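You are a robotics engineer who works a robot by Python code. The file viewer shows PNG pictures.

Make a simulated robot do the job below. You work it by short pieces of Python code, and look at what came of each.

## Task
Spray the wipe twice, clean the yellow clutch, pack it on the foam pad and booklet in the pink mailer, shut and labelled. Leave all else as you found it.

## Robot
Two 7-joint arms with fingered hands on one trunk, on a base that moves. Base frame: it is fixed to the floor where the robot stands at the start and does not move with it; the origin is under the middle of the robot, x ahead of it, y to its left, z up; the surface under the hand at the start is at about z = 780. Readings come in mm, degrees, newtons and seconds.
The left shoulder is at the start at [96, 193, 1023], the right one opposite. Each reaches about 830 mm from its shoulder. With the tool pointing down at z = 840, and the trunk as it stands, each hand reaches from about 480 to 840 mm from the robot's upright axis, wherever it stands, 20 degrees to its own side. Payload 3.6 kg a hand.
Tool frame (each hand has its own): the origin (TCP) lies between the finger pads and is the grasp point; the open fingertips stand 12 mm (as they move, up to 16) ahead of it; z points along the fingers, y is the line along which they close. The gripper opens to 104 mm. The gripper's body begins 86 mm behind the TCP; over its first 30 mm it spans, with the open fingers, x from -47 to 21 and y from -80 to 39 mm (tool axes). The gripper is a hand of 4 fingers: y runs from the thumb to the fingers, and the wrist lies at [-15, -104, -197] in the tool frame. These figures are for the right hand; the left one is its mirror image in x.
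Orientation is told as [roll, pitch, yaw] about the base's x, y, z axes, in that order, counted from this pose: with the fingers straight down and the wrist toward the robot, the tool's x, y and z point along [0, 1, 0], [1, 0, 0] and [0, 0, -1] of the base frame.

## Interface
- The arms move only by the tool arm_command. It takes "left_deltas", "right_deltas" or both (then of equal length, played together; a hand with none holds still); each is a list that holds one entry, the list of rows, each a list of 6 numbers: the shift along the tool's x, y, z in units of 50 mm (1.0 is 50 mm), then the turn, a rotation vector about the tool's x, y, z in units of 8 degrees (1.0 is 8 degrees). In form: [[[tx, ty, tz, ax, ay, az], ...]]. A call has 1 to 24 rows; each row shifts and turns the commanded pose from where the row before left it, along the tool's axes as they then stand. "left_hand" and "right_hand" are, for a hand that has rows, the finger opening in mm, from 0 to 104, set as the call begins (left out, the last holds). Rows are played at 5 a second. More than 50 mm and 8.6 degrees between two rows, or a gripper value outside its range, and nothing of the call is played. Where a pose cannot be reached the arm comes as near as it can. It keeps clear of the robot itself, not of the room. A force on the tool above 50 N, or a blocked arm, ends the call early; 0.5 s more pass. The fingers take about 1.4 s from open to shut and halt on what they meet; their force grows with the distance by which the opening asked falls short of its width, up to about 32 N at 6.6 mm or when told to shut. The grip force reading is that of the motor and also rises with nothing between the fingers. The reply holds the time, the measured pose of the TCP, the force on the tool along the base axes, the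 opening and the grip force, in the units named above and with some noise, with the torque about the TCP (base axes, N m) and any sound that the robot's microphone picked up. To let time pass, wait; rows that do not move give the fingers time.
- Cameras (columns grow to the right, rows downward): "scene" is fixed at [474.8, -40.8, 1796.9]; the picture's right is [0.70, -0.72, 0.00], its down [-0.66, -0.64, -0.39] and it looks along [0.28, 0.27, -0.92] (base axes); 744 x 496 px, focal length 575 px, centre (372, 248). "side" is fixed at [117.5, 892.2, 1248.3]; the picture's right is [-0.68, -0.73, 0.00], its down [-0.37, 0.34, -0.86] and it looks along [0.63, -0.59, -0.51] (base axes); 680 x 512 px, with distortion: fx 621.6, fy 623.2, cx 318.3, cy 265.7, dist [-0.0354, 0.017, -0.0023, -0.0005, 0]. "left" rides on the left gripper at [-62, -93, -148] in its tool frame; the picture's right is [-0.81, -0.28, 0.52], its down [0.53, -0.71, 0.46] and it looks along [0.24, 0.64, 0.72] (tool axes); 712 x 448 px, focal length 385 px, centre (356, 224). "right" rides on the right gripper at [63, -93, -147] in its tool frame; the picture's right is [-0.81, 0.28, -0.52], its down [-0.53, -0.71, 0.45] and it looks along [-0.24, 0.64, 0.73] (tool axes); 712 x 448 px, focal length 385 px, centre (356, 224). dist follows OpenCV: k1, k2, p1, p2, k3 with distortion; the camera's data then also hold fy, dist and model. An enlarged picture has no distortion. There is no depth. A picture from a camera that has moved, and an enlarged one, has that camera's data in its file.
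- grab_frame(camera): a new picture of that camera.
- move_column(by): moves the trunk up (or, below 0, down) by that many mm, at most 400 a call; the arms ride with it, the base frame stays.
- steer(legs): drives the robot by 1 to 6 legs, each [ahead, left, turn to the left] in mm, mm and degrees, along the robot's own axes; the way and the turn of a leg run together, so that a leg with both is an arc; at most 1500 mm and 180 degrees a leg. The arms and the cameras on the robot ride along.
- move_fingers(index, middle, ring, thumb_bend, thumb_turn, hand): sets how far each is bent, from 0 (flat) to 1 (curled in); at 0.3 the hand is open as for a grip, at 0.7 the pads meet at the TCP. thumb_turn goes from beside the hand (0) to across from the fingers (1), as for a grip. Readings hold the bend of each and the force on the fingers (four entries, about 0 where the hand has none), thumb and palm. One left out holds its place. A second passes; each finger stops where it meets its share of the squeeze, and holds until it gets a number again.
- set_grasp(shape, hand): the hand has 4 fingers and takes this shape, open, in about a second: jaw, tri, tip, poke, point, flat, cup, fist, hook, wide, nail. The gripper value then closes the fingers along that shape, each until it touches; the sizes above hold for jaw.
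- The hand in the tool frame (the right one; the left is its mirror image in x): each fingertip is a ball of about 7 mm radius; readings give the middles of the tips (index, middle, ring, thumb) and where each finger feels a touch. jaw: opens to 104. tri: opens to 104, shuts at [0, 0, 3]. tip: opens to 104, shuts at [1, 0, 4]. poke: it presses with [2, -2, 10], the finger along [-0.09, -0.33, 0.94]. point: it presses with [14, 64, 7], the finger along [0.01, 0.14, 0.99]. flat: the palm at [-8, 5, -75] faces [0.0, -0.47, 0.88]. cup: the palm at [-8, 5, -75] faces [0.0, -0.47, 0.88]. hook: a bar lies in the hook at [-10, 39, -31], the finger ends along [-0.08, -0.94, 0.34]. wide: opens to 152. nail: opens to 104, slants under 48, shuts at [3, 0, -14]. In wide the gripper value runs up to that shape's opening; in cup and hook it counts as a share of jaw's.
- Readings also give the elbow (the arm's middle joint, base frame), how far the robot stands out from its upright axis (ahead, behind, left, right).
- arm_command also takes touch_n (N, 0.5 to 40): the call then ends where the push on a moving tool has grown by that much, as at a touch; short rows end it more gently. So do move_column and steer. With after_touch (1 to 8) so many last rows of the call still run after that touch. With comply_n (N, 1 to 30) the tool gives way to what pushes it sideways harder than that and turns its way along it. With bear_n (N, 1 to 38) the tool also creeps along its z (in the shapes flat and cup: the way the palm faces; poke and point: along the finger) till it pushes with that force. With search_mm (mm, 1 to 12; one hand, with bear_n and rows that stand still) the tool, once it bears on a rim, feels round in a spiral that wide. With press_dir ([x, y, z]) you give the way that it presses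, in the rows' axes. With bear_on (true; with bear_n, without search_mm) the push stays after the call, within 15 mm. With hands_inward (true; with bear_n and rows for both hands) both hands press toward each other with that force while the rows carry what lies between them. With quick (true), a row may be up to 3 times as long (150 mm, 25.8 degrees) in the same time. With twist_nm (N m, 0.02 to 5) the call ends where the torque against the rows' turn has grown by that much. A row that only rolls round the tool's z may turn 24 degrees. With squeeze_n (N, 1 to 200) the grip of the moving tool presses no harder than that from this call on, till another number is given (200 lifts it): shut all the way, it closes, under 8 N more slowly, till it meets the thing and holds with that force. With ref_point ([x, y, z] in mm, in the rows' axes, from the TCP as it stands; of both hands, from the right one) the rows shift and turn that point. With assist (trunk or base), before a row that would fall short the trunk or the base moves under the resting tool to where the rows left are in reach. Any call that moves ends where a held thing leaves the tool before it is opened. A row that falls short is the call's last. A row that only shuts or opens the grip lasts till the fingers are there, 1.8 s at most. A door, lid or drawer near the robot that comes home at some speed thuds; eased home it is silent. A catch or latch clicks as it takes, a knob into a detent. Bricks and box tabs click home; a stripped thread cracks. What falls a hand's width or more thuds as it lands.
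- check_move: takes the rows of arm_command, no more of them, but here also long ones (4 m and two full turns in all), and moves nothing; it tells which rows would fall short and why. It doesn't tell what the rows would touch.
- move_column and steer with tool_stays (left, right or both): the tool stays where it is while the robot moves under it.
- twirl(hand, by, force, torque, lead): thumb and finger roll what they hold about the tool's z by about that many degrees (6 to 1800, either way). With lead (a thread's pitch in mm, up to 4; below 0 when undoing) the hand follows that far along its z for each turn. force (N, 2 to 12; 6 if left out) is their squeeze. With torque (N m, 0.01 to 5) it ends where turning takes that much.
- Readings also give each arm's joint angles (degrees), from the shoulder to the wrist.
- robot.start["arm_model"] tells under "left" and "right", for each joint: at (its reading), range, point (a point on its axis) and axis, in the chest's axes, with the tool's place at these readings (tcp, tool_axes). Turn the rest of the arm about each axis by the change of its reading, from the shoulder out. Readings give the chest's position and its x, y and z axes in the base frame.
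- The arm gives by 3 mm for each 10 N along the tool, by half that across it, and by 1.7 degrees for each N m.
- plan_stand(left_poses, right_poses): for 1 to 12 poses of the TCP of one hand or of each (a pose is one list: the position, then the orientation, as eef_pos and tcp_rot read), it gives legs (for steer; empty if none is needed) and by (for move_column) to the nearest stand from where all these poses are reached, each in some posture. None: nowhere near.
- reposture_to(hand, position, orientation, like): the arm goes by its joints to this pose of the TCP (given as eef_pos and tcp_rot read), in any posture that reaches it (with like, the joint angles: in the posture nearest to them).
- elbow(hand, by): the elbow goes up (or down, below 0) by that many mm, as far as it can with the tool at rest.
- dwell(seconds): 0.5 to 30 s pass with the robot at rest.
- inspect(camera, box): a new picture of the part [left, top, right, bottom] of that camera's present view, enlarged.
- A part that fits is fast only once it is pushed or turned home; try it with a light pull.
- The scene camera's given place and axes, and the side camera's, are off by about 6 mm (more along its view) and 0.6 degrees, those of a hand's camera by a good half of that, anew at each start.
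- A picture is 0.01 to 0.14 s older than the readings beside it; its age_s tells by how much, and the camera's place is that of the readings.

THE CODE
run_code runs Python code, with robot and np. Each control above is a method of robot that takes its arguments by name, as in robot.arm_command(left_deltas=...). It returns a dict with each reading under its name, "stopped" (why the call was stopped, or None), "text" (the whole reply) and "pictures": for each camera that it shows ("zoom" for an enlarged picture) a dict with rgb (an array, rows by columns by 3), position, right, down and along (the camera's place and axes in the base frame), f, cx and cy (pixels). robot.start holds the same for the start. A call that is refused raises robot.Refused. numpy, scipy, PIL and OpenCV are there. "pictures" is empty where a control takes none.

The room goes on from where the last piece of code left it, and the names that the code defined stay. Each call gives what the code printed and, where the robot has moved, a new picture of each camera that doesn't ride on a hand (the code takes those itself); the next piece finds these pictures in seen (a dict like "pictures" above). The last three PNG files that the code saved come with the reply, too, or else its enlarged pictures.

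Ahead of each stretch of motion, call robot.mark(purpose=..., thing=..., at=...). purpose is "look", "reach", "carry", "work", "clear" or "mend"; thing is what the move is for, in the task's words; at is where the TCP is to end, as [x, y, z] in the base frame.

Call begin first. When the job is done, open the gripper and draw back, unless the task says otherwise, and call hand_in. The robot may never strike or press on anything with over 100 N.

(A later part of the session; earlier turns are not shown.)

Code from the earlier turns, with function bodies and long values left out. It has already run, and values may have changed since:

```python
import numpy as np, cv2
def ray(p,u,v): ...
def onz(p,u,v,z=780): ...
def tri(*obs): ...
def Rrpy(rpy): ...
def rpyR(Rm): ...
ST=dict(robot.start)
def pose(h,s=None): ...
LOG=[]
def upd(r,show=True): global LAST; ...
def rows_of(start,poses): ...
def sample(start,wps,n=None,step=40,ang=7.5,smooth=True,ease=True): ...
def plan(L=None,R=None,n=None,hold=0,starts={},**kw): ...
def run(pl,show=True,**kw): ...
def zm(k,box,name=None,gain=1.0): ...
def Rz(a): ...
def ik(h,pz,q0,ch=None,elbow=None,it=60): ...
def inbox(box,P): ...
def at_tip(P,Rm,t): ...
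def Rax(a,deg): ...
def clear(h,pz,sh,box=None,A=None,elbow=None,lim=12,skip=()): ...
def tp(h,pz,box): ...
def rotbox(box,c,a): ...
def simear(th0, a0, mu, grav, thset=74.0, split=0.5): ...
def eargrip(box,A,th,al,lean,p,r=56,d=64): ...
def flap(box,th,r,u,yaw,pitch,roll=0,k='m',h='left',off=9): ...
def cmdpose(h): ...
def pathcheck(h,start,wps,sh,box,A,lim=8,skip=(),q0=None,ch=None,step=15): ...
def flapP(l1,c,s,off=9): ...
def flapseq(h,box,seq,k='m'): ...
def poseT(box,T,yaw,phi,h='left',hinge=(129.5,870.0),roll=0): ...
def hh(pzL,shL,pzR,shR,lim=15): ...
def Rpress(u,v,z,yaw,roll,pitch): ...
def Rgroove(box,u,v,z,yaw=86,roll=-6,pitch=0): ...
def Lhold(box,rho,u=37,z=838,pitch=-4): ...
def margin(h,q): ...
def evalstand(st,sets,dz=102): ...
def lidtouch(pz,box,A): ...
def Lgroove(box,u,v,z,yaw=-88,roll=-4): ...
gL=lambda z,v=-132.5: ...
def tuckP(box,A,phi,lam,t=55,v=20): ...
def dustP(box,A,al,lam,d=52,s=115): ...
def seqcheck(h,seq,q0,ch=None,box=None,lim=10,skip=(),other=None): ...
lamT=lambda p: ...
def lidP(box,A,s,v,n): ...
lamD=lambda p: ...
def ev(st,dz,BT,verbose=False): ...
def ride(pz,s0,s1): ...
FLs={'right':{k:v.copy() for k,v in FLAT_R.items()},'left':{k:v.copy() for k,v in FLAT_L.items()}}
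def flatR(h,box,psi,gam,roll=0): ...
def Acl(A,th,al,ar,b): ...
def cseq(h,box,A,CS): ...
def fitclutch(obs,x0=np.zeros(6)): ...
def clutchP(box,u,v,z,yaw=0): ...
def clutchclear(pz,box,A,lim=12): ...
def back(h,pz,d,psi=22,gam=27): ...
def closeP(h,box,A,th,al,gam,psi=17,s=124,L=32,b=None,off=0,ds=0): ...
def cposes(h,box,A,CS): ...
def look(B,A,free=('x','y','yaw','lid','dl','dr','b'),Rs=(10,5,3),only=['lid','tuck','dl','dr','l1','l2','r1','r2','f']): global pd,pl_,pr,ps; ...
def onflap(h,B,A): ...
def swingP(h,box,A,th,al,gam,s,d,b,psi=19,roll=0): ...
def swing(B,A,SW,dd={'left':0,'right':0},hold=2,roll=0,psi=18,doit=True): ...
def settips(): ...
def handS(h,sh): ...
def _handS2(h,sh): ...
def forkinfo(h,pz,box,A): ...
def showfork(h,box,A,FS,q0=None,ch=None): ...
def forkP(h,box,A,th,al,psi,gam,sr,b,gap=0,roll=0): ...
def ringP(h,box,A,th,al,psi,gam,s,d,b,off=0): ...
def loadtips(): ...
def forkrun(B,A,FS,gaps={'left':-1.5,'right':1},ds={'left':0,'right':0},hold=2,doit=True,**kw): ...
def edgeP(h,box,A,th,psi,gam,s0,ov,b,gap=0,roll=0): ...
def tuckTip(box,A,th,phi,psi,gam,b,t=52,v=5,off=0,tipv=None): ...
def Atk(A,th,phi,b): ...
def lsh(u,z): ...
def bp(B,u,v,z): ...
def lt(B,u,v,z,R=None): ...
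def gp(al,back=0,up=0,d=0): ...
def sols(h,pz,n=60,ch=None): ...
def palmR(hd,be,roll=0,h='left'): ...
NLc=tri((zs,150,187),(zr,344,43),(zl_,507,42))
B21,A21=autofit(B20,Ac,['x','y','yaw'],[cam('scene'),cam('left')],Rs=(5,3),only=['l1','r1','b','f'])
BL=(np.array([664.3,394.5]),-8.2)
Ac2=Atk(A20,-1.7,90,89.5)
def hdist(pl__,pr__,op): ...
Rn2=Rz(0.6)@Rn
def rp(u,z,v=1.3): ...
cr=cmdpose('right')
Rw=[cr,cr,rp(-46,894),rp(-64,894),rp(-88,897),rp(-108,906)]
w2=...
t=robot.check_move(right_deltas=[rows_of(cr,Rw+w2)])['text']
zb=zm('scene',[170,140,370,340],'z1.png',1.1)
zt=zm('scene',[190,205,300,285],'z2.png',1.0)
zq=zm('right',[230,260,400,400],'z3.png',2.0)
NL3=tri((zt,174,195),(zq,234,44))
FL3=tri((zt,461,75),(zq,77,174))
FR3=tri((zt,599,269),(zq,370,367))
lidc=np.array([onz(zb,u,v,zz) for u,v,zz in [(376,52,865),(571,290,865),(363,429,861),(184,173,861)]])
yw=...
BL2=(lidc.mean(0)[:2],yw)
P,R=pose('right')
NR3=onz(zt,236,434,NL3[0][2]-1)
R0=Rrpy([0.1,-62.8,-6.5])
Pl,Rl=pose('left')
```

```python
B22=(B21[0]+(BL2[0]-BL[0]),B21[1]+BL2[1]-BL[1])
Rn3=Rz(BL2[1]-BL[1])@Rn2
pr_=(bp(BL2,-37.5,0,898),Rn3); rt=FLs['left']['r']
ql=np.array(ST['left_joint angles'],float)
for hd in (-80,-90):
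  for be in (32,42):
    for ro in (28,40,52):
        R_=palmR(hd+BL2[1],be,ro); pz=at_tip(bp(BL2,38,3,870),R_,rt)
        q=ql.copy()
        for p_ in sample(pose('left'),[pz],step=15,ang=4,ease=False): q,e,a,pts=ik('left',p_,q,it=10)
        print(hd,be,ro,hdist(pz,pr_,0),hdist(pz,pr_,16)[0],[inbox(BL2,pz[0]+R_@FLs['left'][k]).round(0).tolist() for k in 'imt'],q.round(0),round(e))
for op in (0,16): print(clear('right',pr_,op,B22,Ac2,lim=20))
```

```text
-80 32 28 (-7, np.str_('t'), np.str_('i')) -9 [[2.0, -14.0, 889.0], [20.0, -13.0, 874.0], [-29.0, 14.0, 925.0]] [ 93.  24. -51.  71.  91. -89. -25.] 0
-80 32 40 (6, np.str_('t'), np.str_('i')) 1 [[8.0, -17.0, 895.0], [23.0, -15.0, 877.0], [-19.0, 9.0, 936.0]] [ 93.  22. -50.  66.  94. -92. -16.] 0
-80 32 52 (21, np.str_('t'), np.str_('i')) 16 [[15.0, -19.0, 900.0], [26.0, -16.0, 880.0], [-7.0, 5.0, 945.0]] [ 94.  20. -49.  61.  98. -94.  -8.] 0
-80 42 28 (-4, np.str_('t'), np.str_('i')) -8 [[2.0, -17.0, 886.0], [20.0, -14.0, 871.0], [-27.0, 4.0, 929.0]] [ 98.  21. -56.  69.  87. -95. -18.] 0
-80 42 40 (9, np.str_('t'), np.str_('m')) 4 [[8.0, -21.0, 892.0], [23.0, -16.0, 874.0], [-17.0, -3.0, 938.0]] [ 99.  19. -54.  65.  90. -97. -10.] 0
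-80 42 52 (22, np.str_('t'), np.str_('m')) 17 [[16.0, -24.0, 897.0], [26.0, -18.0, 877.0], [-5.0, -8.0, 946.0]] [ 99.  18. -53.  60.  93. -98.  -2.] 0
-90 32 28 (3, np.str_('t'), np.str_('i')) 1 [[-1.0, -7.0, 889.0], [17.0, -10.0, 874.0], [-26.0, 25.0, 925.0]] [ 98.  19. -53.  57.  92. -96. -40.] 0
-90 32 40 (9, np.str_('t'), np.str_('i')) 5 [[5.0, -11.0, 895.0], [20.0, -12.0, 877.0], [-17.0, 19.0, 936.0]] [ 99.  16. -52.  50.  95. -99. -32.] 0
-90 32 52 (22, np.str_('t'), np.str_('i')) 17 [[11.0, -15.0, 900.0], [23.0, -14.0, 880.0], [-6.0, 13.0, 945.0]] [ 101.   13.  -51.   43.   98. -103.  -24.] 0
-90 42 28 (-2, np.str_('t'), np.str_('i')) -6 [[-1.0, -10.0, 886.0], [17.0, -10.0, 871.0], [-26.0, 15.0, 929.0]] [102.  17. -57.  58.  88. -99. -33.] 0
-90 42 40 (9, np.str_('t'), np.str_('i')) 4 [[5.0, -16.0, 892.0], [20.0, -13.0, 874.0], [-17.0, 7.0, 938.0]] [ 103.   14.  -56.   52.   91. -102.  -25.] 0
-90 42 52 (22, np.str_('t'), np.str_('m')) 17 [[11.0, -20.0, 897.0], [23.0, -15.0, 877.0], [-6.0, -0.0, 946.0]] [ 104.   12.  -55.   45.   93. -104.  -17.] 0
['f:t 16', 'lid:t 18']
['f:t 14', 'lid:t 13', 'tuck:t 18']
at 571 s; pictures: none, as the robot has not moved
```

```python
RLq=palmR(-80+BL2[1],40,52)
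cl=cmdpose('left')
Lw=[(cl[0]+np.array([0,2,16.]),cl[1]),at_tip(bp(BL2,52,65,902),RLq,rt)]
pl=plan(Lw,None,n=6,starts={'left':cl}); pl['right_deltas']=[[[0.]*6]*6]
t=robot.check_move(**pl)['text']; assert t.startswith('every'),t
robot.mark(purpose='mend',thing='label',at=[float(x) for x in bp(BL2,-37.5,0,898)])
run(pl,right_hand=0,squeeze_n=10)
print(ST['right_fingertips'])
zt=zm('scene',[190,205,300,285],'z2.png',1.0)
zq=zm('right',[150,230,450,440],'z3.png',1.8)
```

```text
t 573.1 stopped None base [91.0, 470.3, -5.1] chest [150.0, 464.8, 1138.9]
  left [638.0, 519.3, 937.8] [-40.2, 20.1, -66.1] F [0.0, -0.3, -0.5] w 0.2 g 0.0 ff [0.0, 0.0, 0.0, 0.0, 0.0, 0.0] q [102.6, 21.5, -49.5, 52.9, 95.5, -104.4, -9.9] el [481.3, 724.1, 1052.2]
  right [557.8, 411.9, 904.4] [-9.8, -62.3, 0.7] F [-0.9, 0.8, 0.0] w 0.1 g 10.0 ff [5.1, 3.2, 0.0, 0.0, 7.5, 0.0] q [38.4, 20.1, -60.6, 125.0, 104.9, 67.7, -112.5] el [195.8, 182.1, 831.4]
  extra {'right_touch': [[6.9, -0.5, 2.4], [-10.7, -1.4, 3.4], None, [0.0, -0.4, 3.4]], "left joints allow a turn about the tool's z of": [20.0, -120.0], "right joints allow a turn about the tool's z of": [90.0, -70.0], 'stops so far': 1}
[[6.7, 4.0, 4.1], [-11.1, 3.8, 4.2], [-28.1, -0.4, -0.1], [-0.3, -6.1, 3.1]]
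at 573 s; pictures: scene, side, z2.png, z3.png
```

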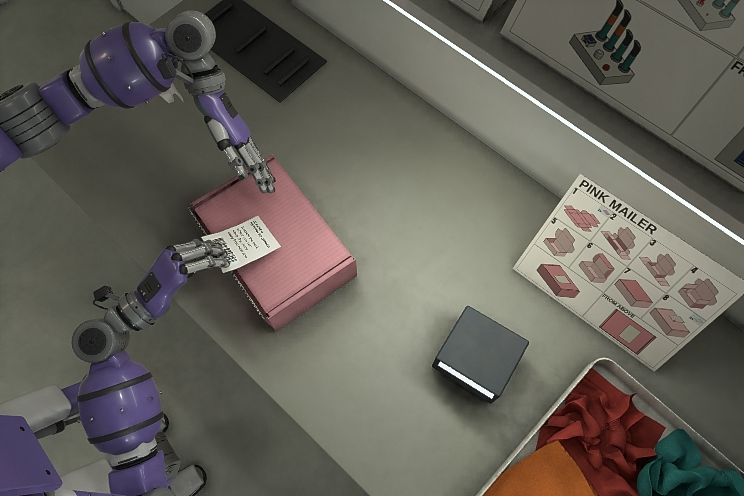

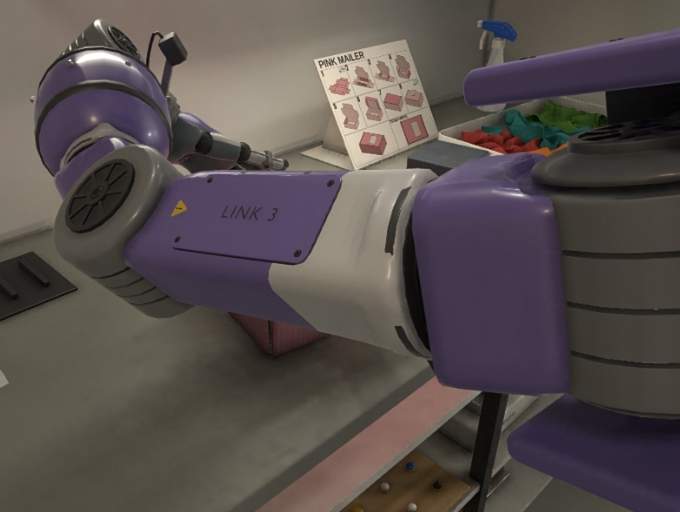

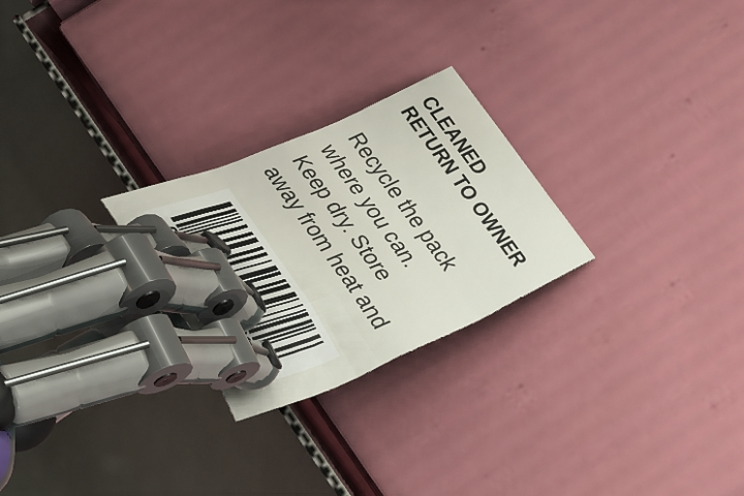

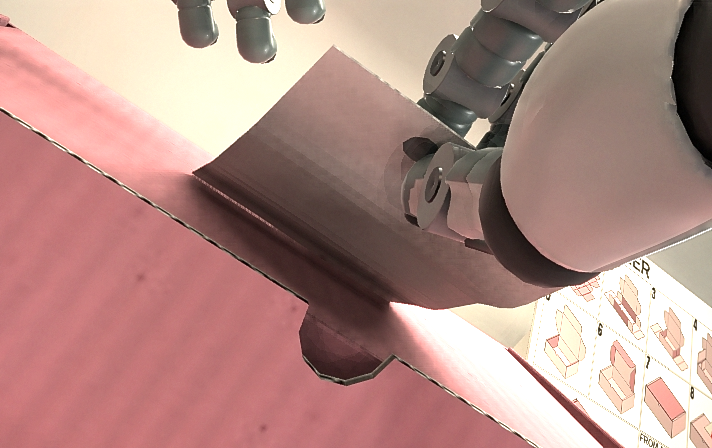

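```python
cr=cmdpose('right')
def rq(u,z,v=1.0): return (bp(BL2,u,v,z),Rn3)
Rw=[rq(-87,919,2),rq(-74,936,2),rq(-52,949),rq(-28,950),rq(-16.5,948)]
pl={'right_deltas':[rows_of(cr,Rw)+[[0.]*6]*2]}
t=robot.check_move(**pl)['text']; assert t.startswith('every'),t
run(pl)
zs=zm('scene',[200,165,320,255],'z1.png',1.0)
zr=zm('right',[150,230,450,440],'z2.png',1.7)
zb=zm('scene',[170,140,370,340],'z3.png',1.1)
```

```text
t 574.6 stopped None base [91.0, 470.3, -5.1] chest [150.6, 464.9, 1137.3]
  left [638.0, 519.3, 937.8] [-40.2, 19.9, -66.1] F [1.1, -0.4, -0.1] w 0.2 g 0.0 ff [0.1, 0.0, 0.1, 0.1, 0.0, 0.0] q [102.8, 21.5, -49.5, 53.1, 95.5, -104.5, -9.8] el [478.1, 725.0, 1046.9]
  right [634.9, 398.1, 948.6] [-9.7, -62.3, 0.2] F [0.6, -0.4, 0.6] w 0.1 g 9.5 ff [5.0, 3.3, 0.1, 0.0, 7.5, 0.0] q [50.0, 16.9, -52.9, 120.9, 119.8, 64.9, -119.3] el [259.8, 190.4, 842.3]
  extra {'left_mean force': [-0.09, 0.34, 0.2], 'right_mean force': [0.92, 0.23, -0.3], 'right_touch': [[6.8, 0.7, 3.3], [-10.9, -1.4, 4.5], None, [0.2, -1.3, 3.1]], "right joints allow a turn about the tool's z of": [80.0, -50.0], 'stops so far': 1}
at 575 s; pictures: scene, side, z1.png, z2.png, z3.png
```

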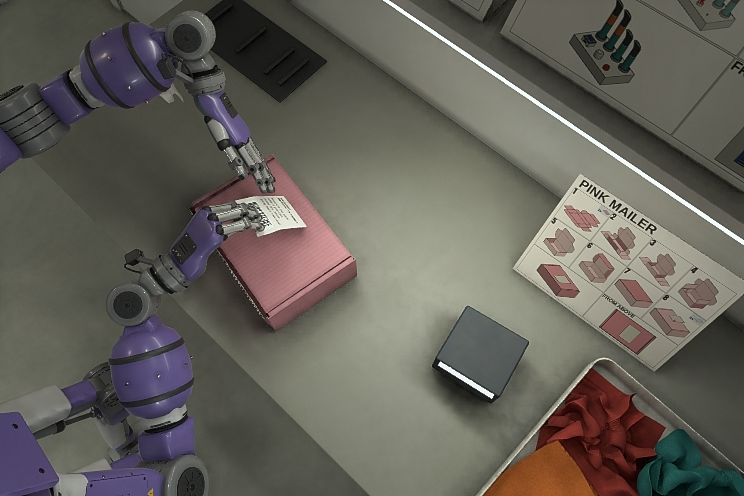

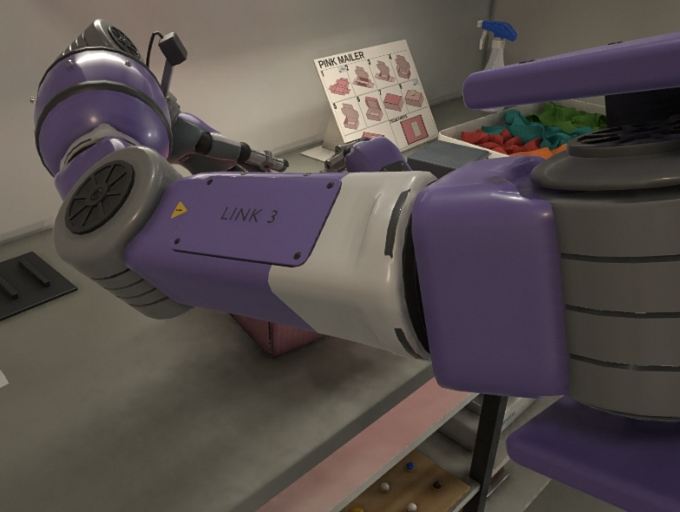

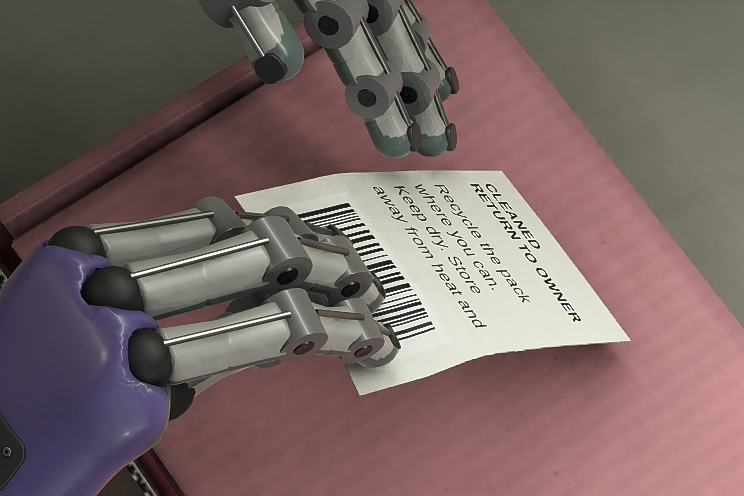

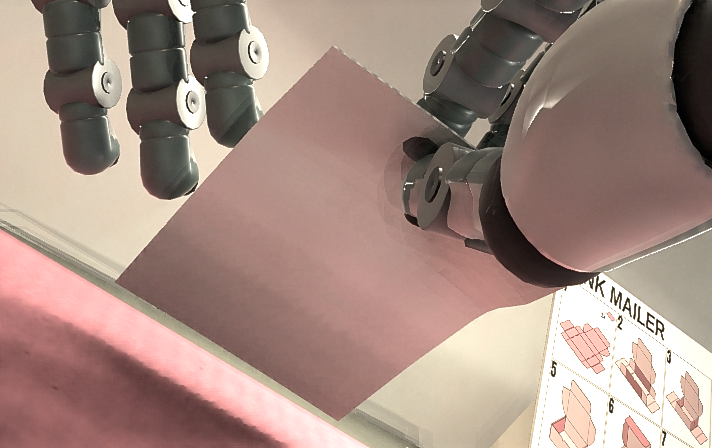

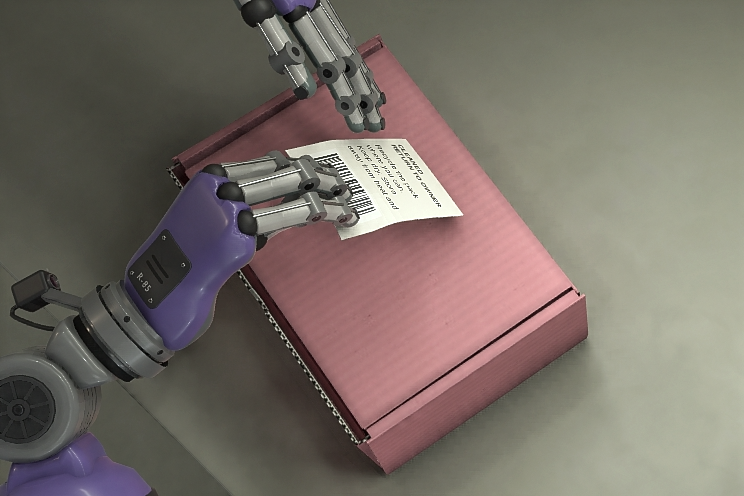

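```python
print(LAST['time'] if isinstance(LAST,dict) and 'time' in LAST else ST['time'], pose('right')[0], pose('left')[0])
FL4=tri((zs,502,170.5),(zr,116,281)); FR4=tri((zs,630,341),(zr,339,421))
for n,c in (('FL',FL4),('FR',FR4)): print(n,inbox(BL2,c[0]).round(1),c[1])
print('NL',inbox(BL2,tri((zs,235,196),(zr,334,45))[0]).round(1),'NR',inbox(BL2,onz(zs,360,395,954)).round(1),'TCP',inbox(BL2,pose('right')[0]))
lidc=np.array([onz(zb,u,v,zz) for u,v,zz in [(376,52,865),(571,290,865),(363,429,861),(184,173,861)]]); print([inbox(BL2,c).round(1) for c in lidc])
Pl,Rl=pose('left'); print([inbox(BL2,Pl+Rl@np.array(t)).round(1) for t in ST['left_fingertips']])
```

```text
574.6 [634.9 398.1 948.6] [638.  519.3 937.8]
FL [ 58.4  41.5 875.9] [0.5, 0.5]
FR [ 57.9 -34.1 874.2] [0.7, 0.7]
NL [-24.5  40.9 952.2] NR [-29.6 -38.4 954. ] TCP [-16.17   1.   948.6 ]
[array([ 83. , 122.8, 865. ]), array([  87.4, -124.3,  865. ]), array([ -85.1, -121.1,  861. ]), array([-85.3, 122.7, 861. ])]
[array([ 28.8,  40.9, 929.4]), array([ 41.8,  46.2, 909.6]), array([ 53.1,  66.6, 903.5]), array([  8. ,  59.2, 977.4])]
at 575 s; pictures: none, as the robot has not moved
```

```python
cr=cmdpose('right'); cl=cmdpose('left')
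Rw=[rq(u,z,-2.4) for u,z in [(-17.3,942.5),(-17.6,937.5),(-24,929),(-31,919),(-36,908),(-38.3,901),(-39,898)]]
Lw=[at_tip(bp(BL2,*x),RLq,rt) for x in [(52,65,902),(52,63,902),(51,57,901),(49,46,899),(45,29,895),(41,12,890),(39,3,883)]]
print([hdist(a,b,0)[0] for a,b in zip(Lw,Rw)])
pl={'left_deltas':[rows_of(cl,Lw)],'right_deltas':[rows_of(cr,Rw)]}
t=robot.check_move(**pl)['text']; assert t.startswith('every'),t
robot.mark(purpose='carry',thing='label',at=[float(x) for x in Rw[-1][0]])
run(pl)
zs=zm('scene',[195,170,325,265],'z1.png',1.0)
zr=zm('right',[130,200,450,420],'z2.png',1.5)
```

```text
[41, 39, 39, 39, 37, 36, 32]
t 577.1 stopped None base [91.0, 470.3, -5.1] chest [150.6, 464.9, 1137.6]
  left [616.7, 459.4, 920.1] [-40.1, 20.3, -65.8] F [0.1, -0.1, 0.6] w 0.2 g 0.1 ff [0.0, 0.0, 0.0, 0.1, 0.1, 0.0] q [99.6, 18.2, -51.6, 60.2, 94.7, -98.8, -2.1] el [477.2, 705.5, 1032.8]
  right [612.5, 399.5, 899.4] [-9.8, -62.3, -0.3] F [-0.7, -0.2, 0.1] w 0.1 g 10.1 ff [4.8, 3.5, 0.1, 0.1, 7.8, 0.0] q [43.9, 18.6, -55.7, 117.3, 110.1, 63.9, -109.9] el [229.1, 185.9, 831.4]
  extra {'right_touch': [[7.5, 0.8, 2.9], [-9.8, -2.3, 3.0], None, [-0.2, -1.6, 3.2]], "left joints allow a turn about the tool's z of": [40.0, -120.0], "right joints allow a turn about the tool's z of": [90.0, -70.0], 'stops so far': 1}
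at 577 s; pictures: scene, side, z1.png, z2.png
```

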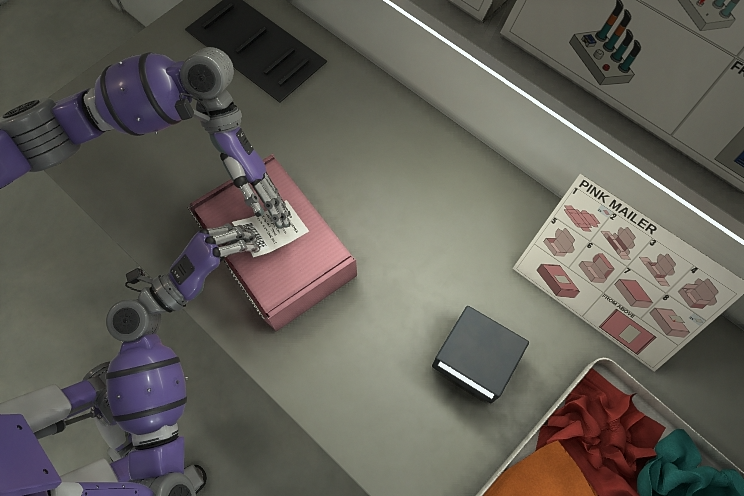

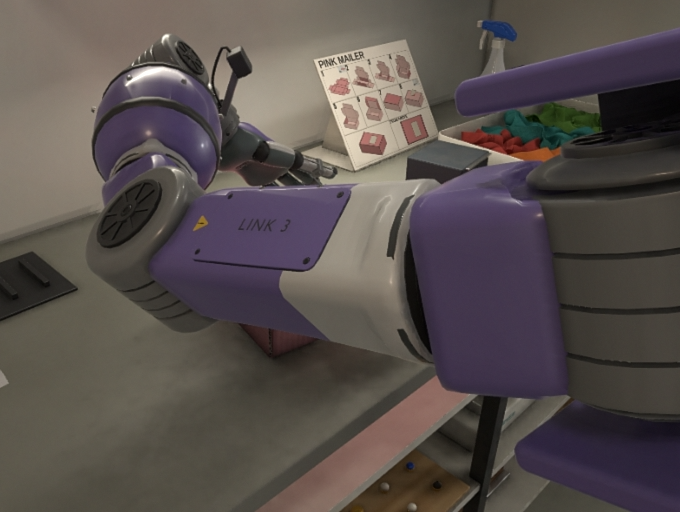

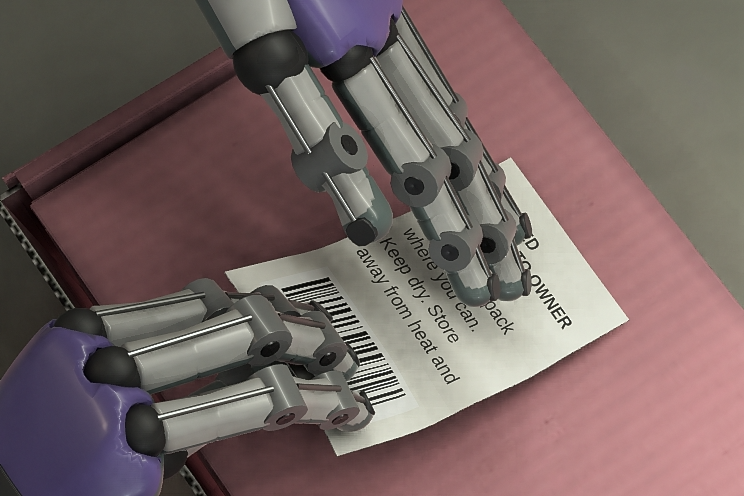

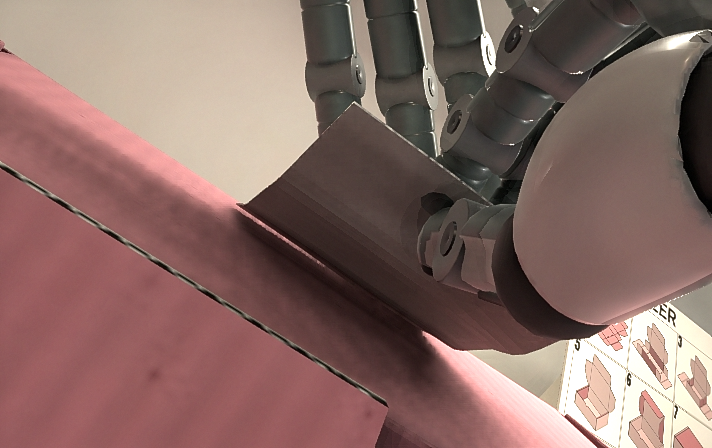

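```python
cc={n:inbox(BL2,onz(zs,u,v,zz)) for n,(u,v,zz) in dict(FR=(629,320,864),FL=(511,157,864),NR=(337,456,903),NL=(225,271,903)).items()}
print({k:v.round(1) for k,v in cc.items()})
assert abs(cc['FR'][0]-57)<5 and abs(cc['FR'][1]+cc['FL'][1])<8
cl=cmdpose('left'); R=cl[1]; dn=R.T@np.array([0,0,-1.]); pdn=[float(x) for x in dn]
robot.mark(purpose='work',thing='label (press it on the lid)',at=[float(x) for x in cl[0]-[0,0,18]])
rows=[[*(dn*d/50),0,0,0] for d in (6,4)]+[[0.]*6]*8
upd(robot.arm_command(left_deltas=[[[float(x) for x in r] for r in rows]],bear_n=8,press_dir=pdn,bear_on=True))
P,R=pose('left'); print([inbox(BL2,P+R@np.array(t)).round(1) for t in ST['left_fingertips']])
print([None if t is None else inbox(BL2,P+R@np.array(t)).round(1) for t in ST['left_touch']])
zs=zm('scene',[195,170,325,265],'z1.png',1.0)
zr=zm('right',[130,200,450,420],'z2.png',1.5)
```

```text
{'FR': array([ 57.9, -40. , 864. ]), 'FL': array([ 60.2,  36.8, 864. ]), 'NR': array([-51.4, -41. , 903. ]), 'NL': array([-45.9,  37.3, 903. ])}
t 579.6 stopped None base [91.0, 470.3, -5.1] chest [149.8, 463.1, 1137.3]
  left [617.4, 457.4, 902.6] [-39.2, 18.5, -65.6] F [-0.7, 1.2, 8.8] w 0.2 g 0.0 ff [0.0, 0.0, 8.8, 0.1, 0.0, 0.1] q [97.5, 18.5, -51.4, 60.6, 93.7, -96.4, -4.4] el [475.6, 707.7, 1023.2]
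  right [612.3, 399.7, 899.6] [-9.9, -62.3, -0.3] F [1.8, 0.8, 0.0] w 0.1 g 10.1 ff [4.4, 3.9, 0.0, 0.0, 7.9, 0.0] q [44.0, 18.6, -55.7, 117.2, 110.1, 63.8, -109.8] el [229.1, 185.9, 831.4]
  extra {'left_mean force': [-0.48, 1.82, 6.84], 'left_still pressing with': 8, 'left_touch': [None, None, [35.5, 105.5, -23.9], None], 'right_mean force': [0.93, 0.2, -0.54], 'right_touch': [[6.6, 0.2, 2.8], [-10.0, -1.7, 3.2], None, [1.3, -1.2, 2.8]], "left joints allow a turn about the tool's z of": [30.0, -120.0], 'stops so far': 1}
[array([ 18.8, -23.3, 896.7]), array([ 32.3, -18.2, 877.3]), array([ 42.3,   1.7, 870.5]), array([ -3.4,  -4.6, 943.9])]
[None, None, array([ 47.2,  -2. , 865.4]), None]
at 580 s; pictures: scene, side, z1.png, z2.png
```

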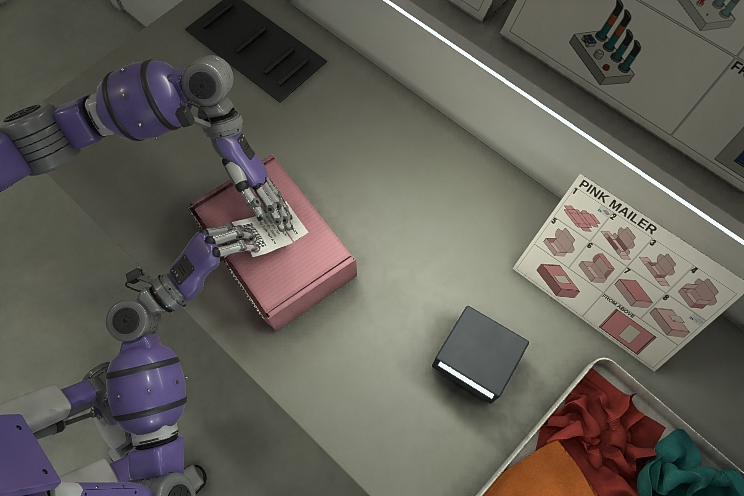

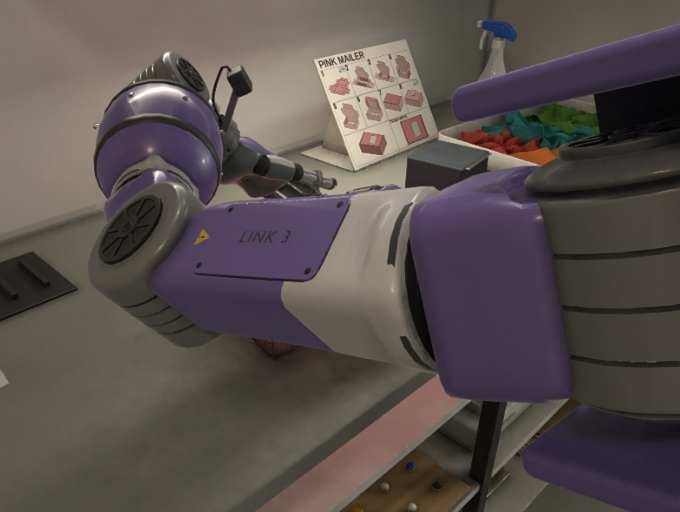

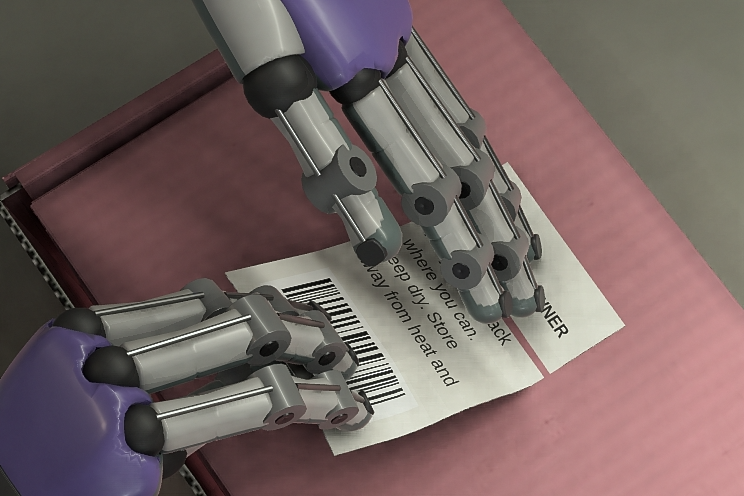

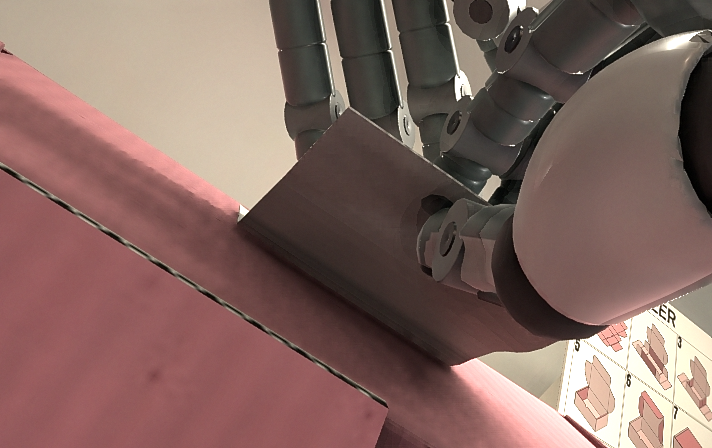

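```python
robot.mark(purpose='clear',thing='label',at=[560,140,915])
t0=ST['time']
upd(robot.arm_command(right_deltas=[[[0.]*6]*2],right_hand=20))
print(ST['right_fingertips'],LAST.get('right_touch'))
zs=zm('scene',[195,170,325,265],'z1.png',1.0)
zr=zm('right',[130,200,450,420],'z2.png',1.7)
```

```text
t 581.5 stopped None base [91.0, 470.3, -5.1] chest [149.7, 462.9, 1137.3]
  left [618.9, 456.6, 902.6] [-39.3, 18.4, -65.8] F [-0.8, -1.1, 7.9] w 0.2 g 0.1 ff [0.0, 0.0, 8.3, 0.1, 0.1, 0.0] q [97.6, 18.4, -51.3, 60.6, 93.8, -96.5, -4.5] el [473.2, 706.7, 1023.5]
  right [612.0, 399.6, 899.9] [-9.7, -62.4, -0.4] F [0.3, 0.7, -0.2] w 22.4 g 0.1 ff [0.2, 0.1, 0.0, 0.0, 0.5, 0.1] q [43.9, 18.6, -55.7, 117.3, 110.0, 63.9, -109.9] el [229.1, 185.9, 831.4]
  extra {'left_mean force': [-0.32, -0.45, 8.79], 'left_still pressing with': 8, 'left_touch': [None, None, [37.7, 104.4, -22.7], None], 'right_mean force': [0.84, 0.65, -0.04], 'right_touch': [None, None, None, [-2.3, -14.0, 1.9]], "right joints allow a turn about the tool's z of": [90.0, -70.0], 'stops so far': 1}
[[7.4, 17.4, 4.5], [-11.4, 16.6, 4.4], [-28.6, 17.9, -0.7], [-1.0, -20.9, 3.7]] [None, None, None, [-2.3, -14.0, 1.9]]
at 582 s; pictures: scene, side, z1.png, z2.png
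```

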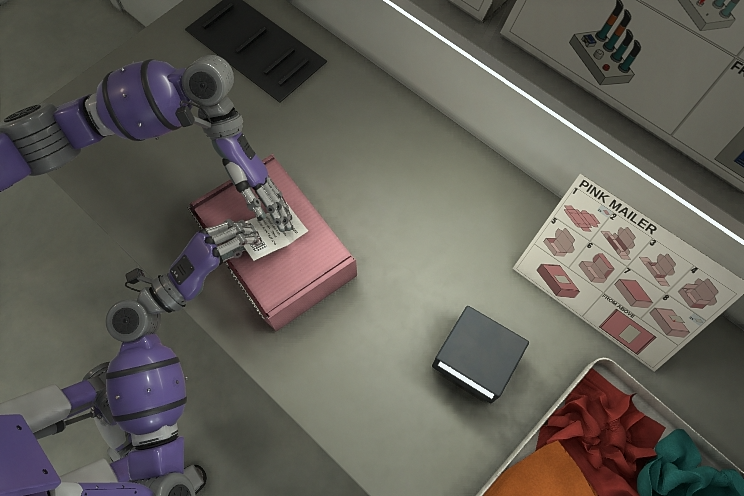

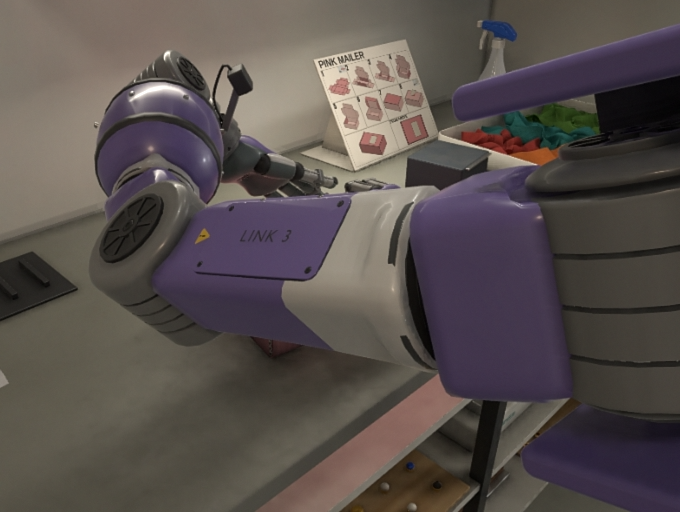

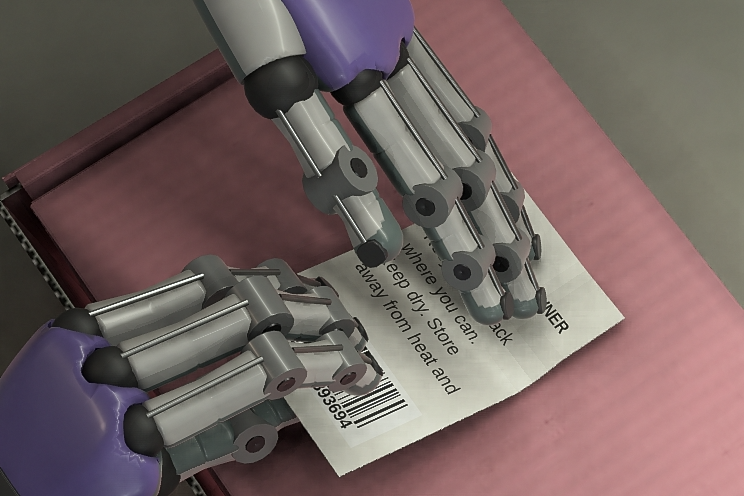

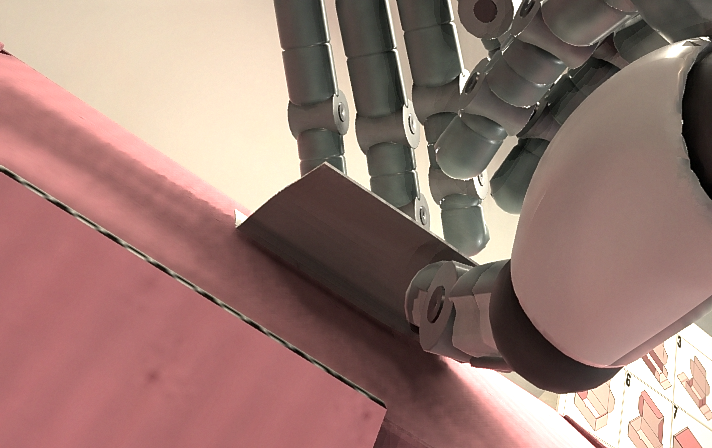

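```python
for nm,(u,v) in dict(knuckle=(445,357),mcp=(530,388),tip=(418,335)).items():
    o,d=ray(zr,u,v); ob=inbox(BL2,o); db=Rz(BL2[1]).T@d; t=(-2-ob[1])/db[1]; print(nm,(ob+t*db).round(1))
cr=cmdpose('right'); u0,v0,z0=inbox(BL2,cr[0]); print(u0,v0,z0)
Rw=[(bp(BL2,u0-a,v0,z0+b),cr[1]) for a,b in [(2,1),(4,2),(6.5,3.2),(9,4.5),(12,6),(16,7.5),(20,9),(25,10)]]
pl={'right_deltas':[rows_of(cr,Rw)]}
t=robot.check_move(**pl)['text']; assert t.startswith('every'),t
run(pl,touch_n=3)
print(LAST.get('right_touch'))
zs=zm('scene',[195,170,325,265],'z1.png',1.0)
zr=zm('right',[130,200,450,420],'z2.png',1.7)
```

```text
knuckle [-63.9  -2.  871.3]
mcp [-98.5  -2.  876.9]
tip [-45.   -2.  870.5]
-39.21358476788933 -1.2773551855993952 899.9496727404536
t 583.0 stopped stopped in row 3 (right hand): the force on the tool changed by as much as was asked; the commanded pose now lies on the row's line, as far along as the tool got base [90.9, 470.4, -5.1] chest [149.7, 463.0, 1137.3]
  left [619.0, 456.9, 902.7] [-39.3, 18.4, -65.7] F [0.0, 0.0, 8.8] w 0.2 g 0.1 ff [0.0, 0.0, 8.4, 0.1, 0.1, 0.0] q [97.6, 18.4, -51.3, 60.6, 93.8, -96.5, -4.4] el [473.2, 706.7, 1023.5]
  right [610.7, 398.3, 901.3] [-9.8, -62.3, -0.3] F [0.3, -0.2, -0.1] w 20.6 g 0.0 ff [0.0, 0.0, 0.0, 0.0, 0.5, 0.0] q [43.8, 18.7, -55.7, 117.7, 110.1, 63.9, -110.2] el [225.4, 190.5, 835.1]
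  extra {'left_still pressing with': 8, 'left_touch': [None, None, [36.9, 104.6, -22.4], None], 'right_touch': [None, None, None, [-1.2, -11.9, 2.5]], "right joints allow a turn about the tool's z of": [90.0, -60.0], 'stops so far': 1, 'stopped in row 3 (right hand)': "the force on the tool changed by as much as was asked; the commanded pose now lies on the row's line, as far along as the tool got"}
[None, None, None, [-1.2, -11.9, 2.5]]
at 583 s; pictures: scene, side, z1.png, z2.png
```

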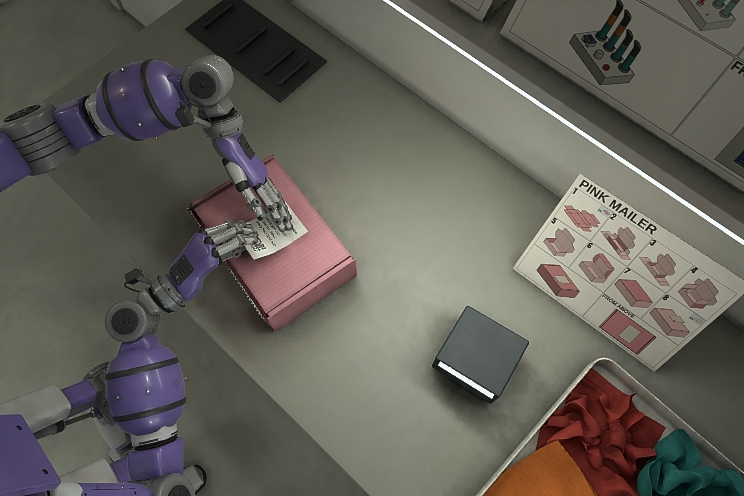

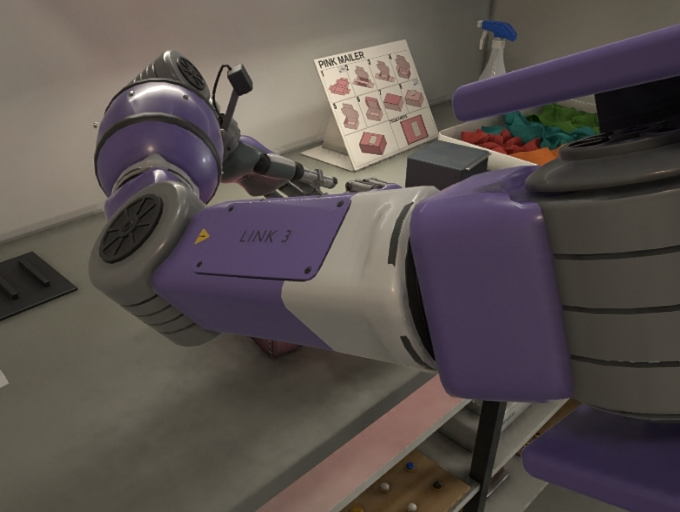

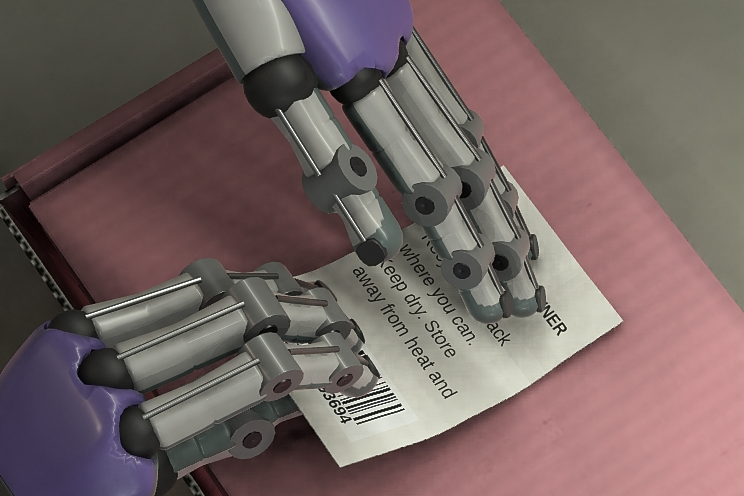

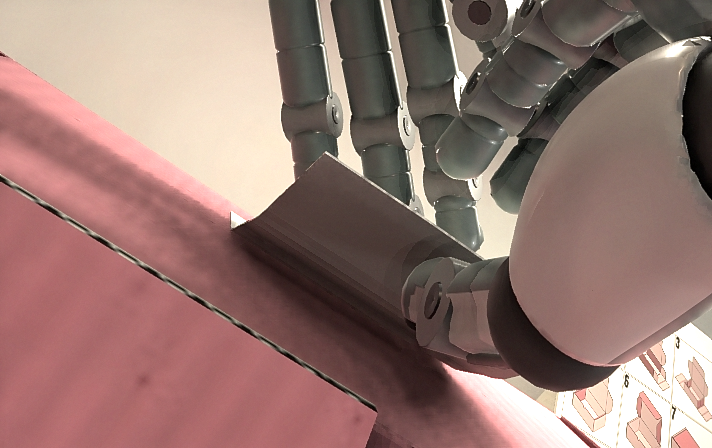

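```python
pL=pose('left'); pR=pose('right'); print(ST['right_fingertips'])
tt=pR[0]+pR[1]@np.array(ST['right_fingertips'][3]); print('thumb',inbox(BL2,tt))
print('now',hdist(pL,pR,20))
vv=Rz(BL2[1])[:,1]
for op in (20,32,44):
    for dp in (0,10,20,30,40):
        R_=Rax(vv,dp)@pR[1]; pz=at_tip(tt,R_,np.array([-1,-(op/2+9),3.5]))
        print(op,dp,rpyR(R_).round(0),hdist(pL,pz,op),clear('right',pz,op,B22,Ac2,lim=8))
zq=zm('right',[240,270,380,400],'z1.png',2.4)
zl_=zm('left',[200,0,560,230],'z2.png',1.3)
```

```text
[[6.0, 16.9, 3.6], [-11.4, 16.6, 4.4], [-28.6, 17.9, -0.7], [-0.2, -18.7, 2.9]]
thumb [-46.11  -4.29 883.43]
now (20, np.str_('t'), np.str_('m'))
20 0 [-10. -62.  -0.] (20, np.str_('t'), np.str_('m')) []
20 10 [ -7. -52.  -2.] (13, np.str_('t'), np.str_('m')) []
20 20 [ -6. -42.  -4.] (7, np.str_('t'), np.str_('m')) []
20 30 [ -5. -32.  -4.] (-1, np.str_('t'), np.str_('i')) []
20 40 [ -4. -23.  -5.] (-10, np.str_('t'), np.str_('m')) []
32 0 [-10. -62.  -0.] (13, np.str_('t'), np.str_('m')) []
32 10 [ -7. -52.  -2.] (5, np.str_('t'), np.str_('m')) []
32 20 [ -6. -42.  -4.] (-2, np.str_('t'), np.str_('m')) []
32 30 [ -5. -32.  -4.] (-8, np.str_('t'), np.str_('i')) []
32 40 [ -4. -23.  -5.] (-15, np.str_('t'), np.str_('i')) []
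44 0 [-10. -62.  -0.] (3, np.str_('t'), np.str_('m')) []
44 10 [ -7. -52.  -2.] (-3, np.str_('t'), np.str_('i')) []
44 20 [ -6. -42.  -4.] (-11, np.str_('t'), np.str_('m')) []
44 30 [ -5. -32.  -4.] (-16, np.str_('t'), np.str_('i')) []
44 40 [ -4. -23.  -5.] (-15, np.str_('t'), np.str_('i')) []
at 583 s; pictures: z1.png, z2.png
```

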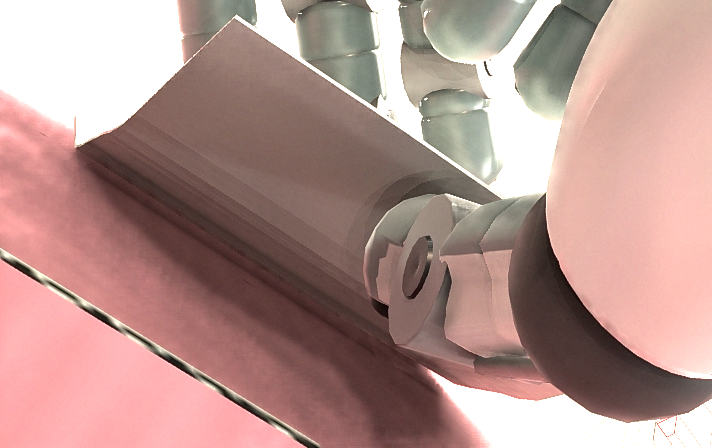

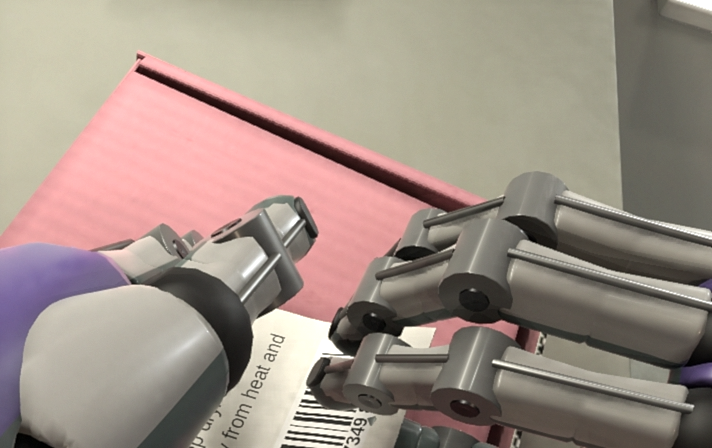

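```python
cr=cmdpose('right'); R=cr[1]; back=R.T@(-Rz(BL2[1])[:,0]); pdb=[float(x) for x in back]
rows=[[0,3/50,0,0,0,0],[0,3/50,0,0,0,0]]+[[0.]*6]*7
upd(robot.arm_command(right_deltas=[rows],right_hand=32,bear_n=5,press_dir=pdb))
P,R=pose('right'); print(inbox(BL2,P),inbox(BL2,P+R@np.array(ST['right_fingertips'][3])),LAST.get('right_touch'))
zs=zm('scene',[195,170,325,265],'z1.png',1.0)
zr=zm('right',[130,200,450,420],'z2.png',1.7)
```

```text
t 585.2 stopped None base [91.0, 470.3, -5.1] chest [149.9, 462.9, 1137.3]
  left [619.4, 456.8, 902.7] [-39.1, 18.4, -65.5] F [1.5, -0.1, 9.1] w 0.2 g 0.0 ff [0.0, 0.1, 8.5, 0.0, 0.0, 0.1] q [97.6, 18.4, -51.3, 60.6, 93.7, -96.4, -4.3] el [473.2, 706.7, 1023.5]
  right [602.3, 401.3, 903.9] [-9.6, -62.3, -0.3] F [-0.2, 0.0, -0.2] w 31.6 g 0.1 ff [0.0, 0.0, 0.1, 0.0, 0.0, 0.0] q [42.9, 18.5, -56.2, 119.6, 109.7, 64.7, -111.6] el [221.3, 188.1, 829.6]
  extra {'left_mean force': [0.44, -0.58, 8.51], 'left_still pressing with': 8, 'left_touch': [None, None, [36.4, 102.9, -21.6], None], 'right_mean force': [-0.13, -0.18, -0.03], "right joints allow a turn about the tool's z of": [90.0, -60.0], 'stops so far': 1}
[-48.87  -1.03 903.9 ] [-57.32  -2.75 881.09] None
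at 585 s; pictures: scene, side, z1.png, z2.png
```

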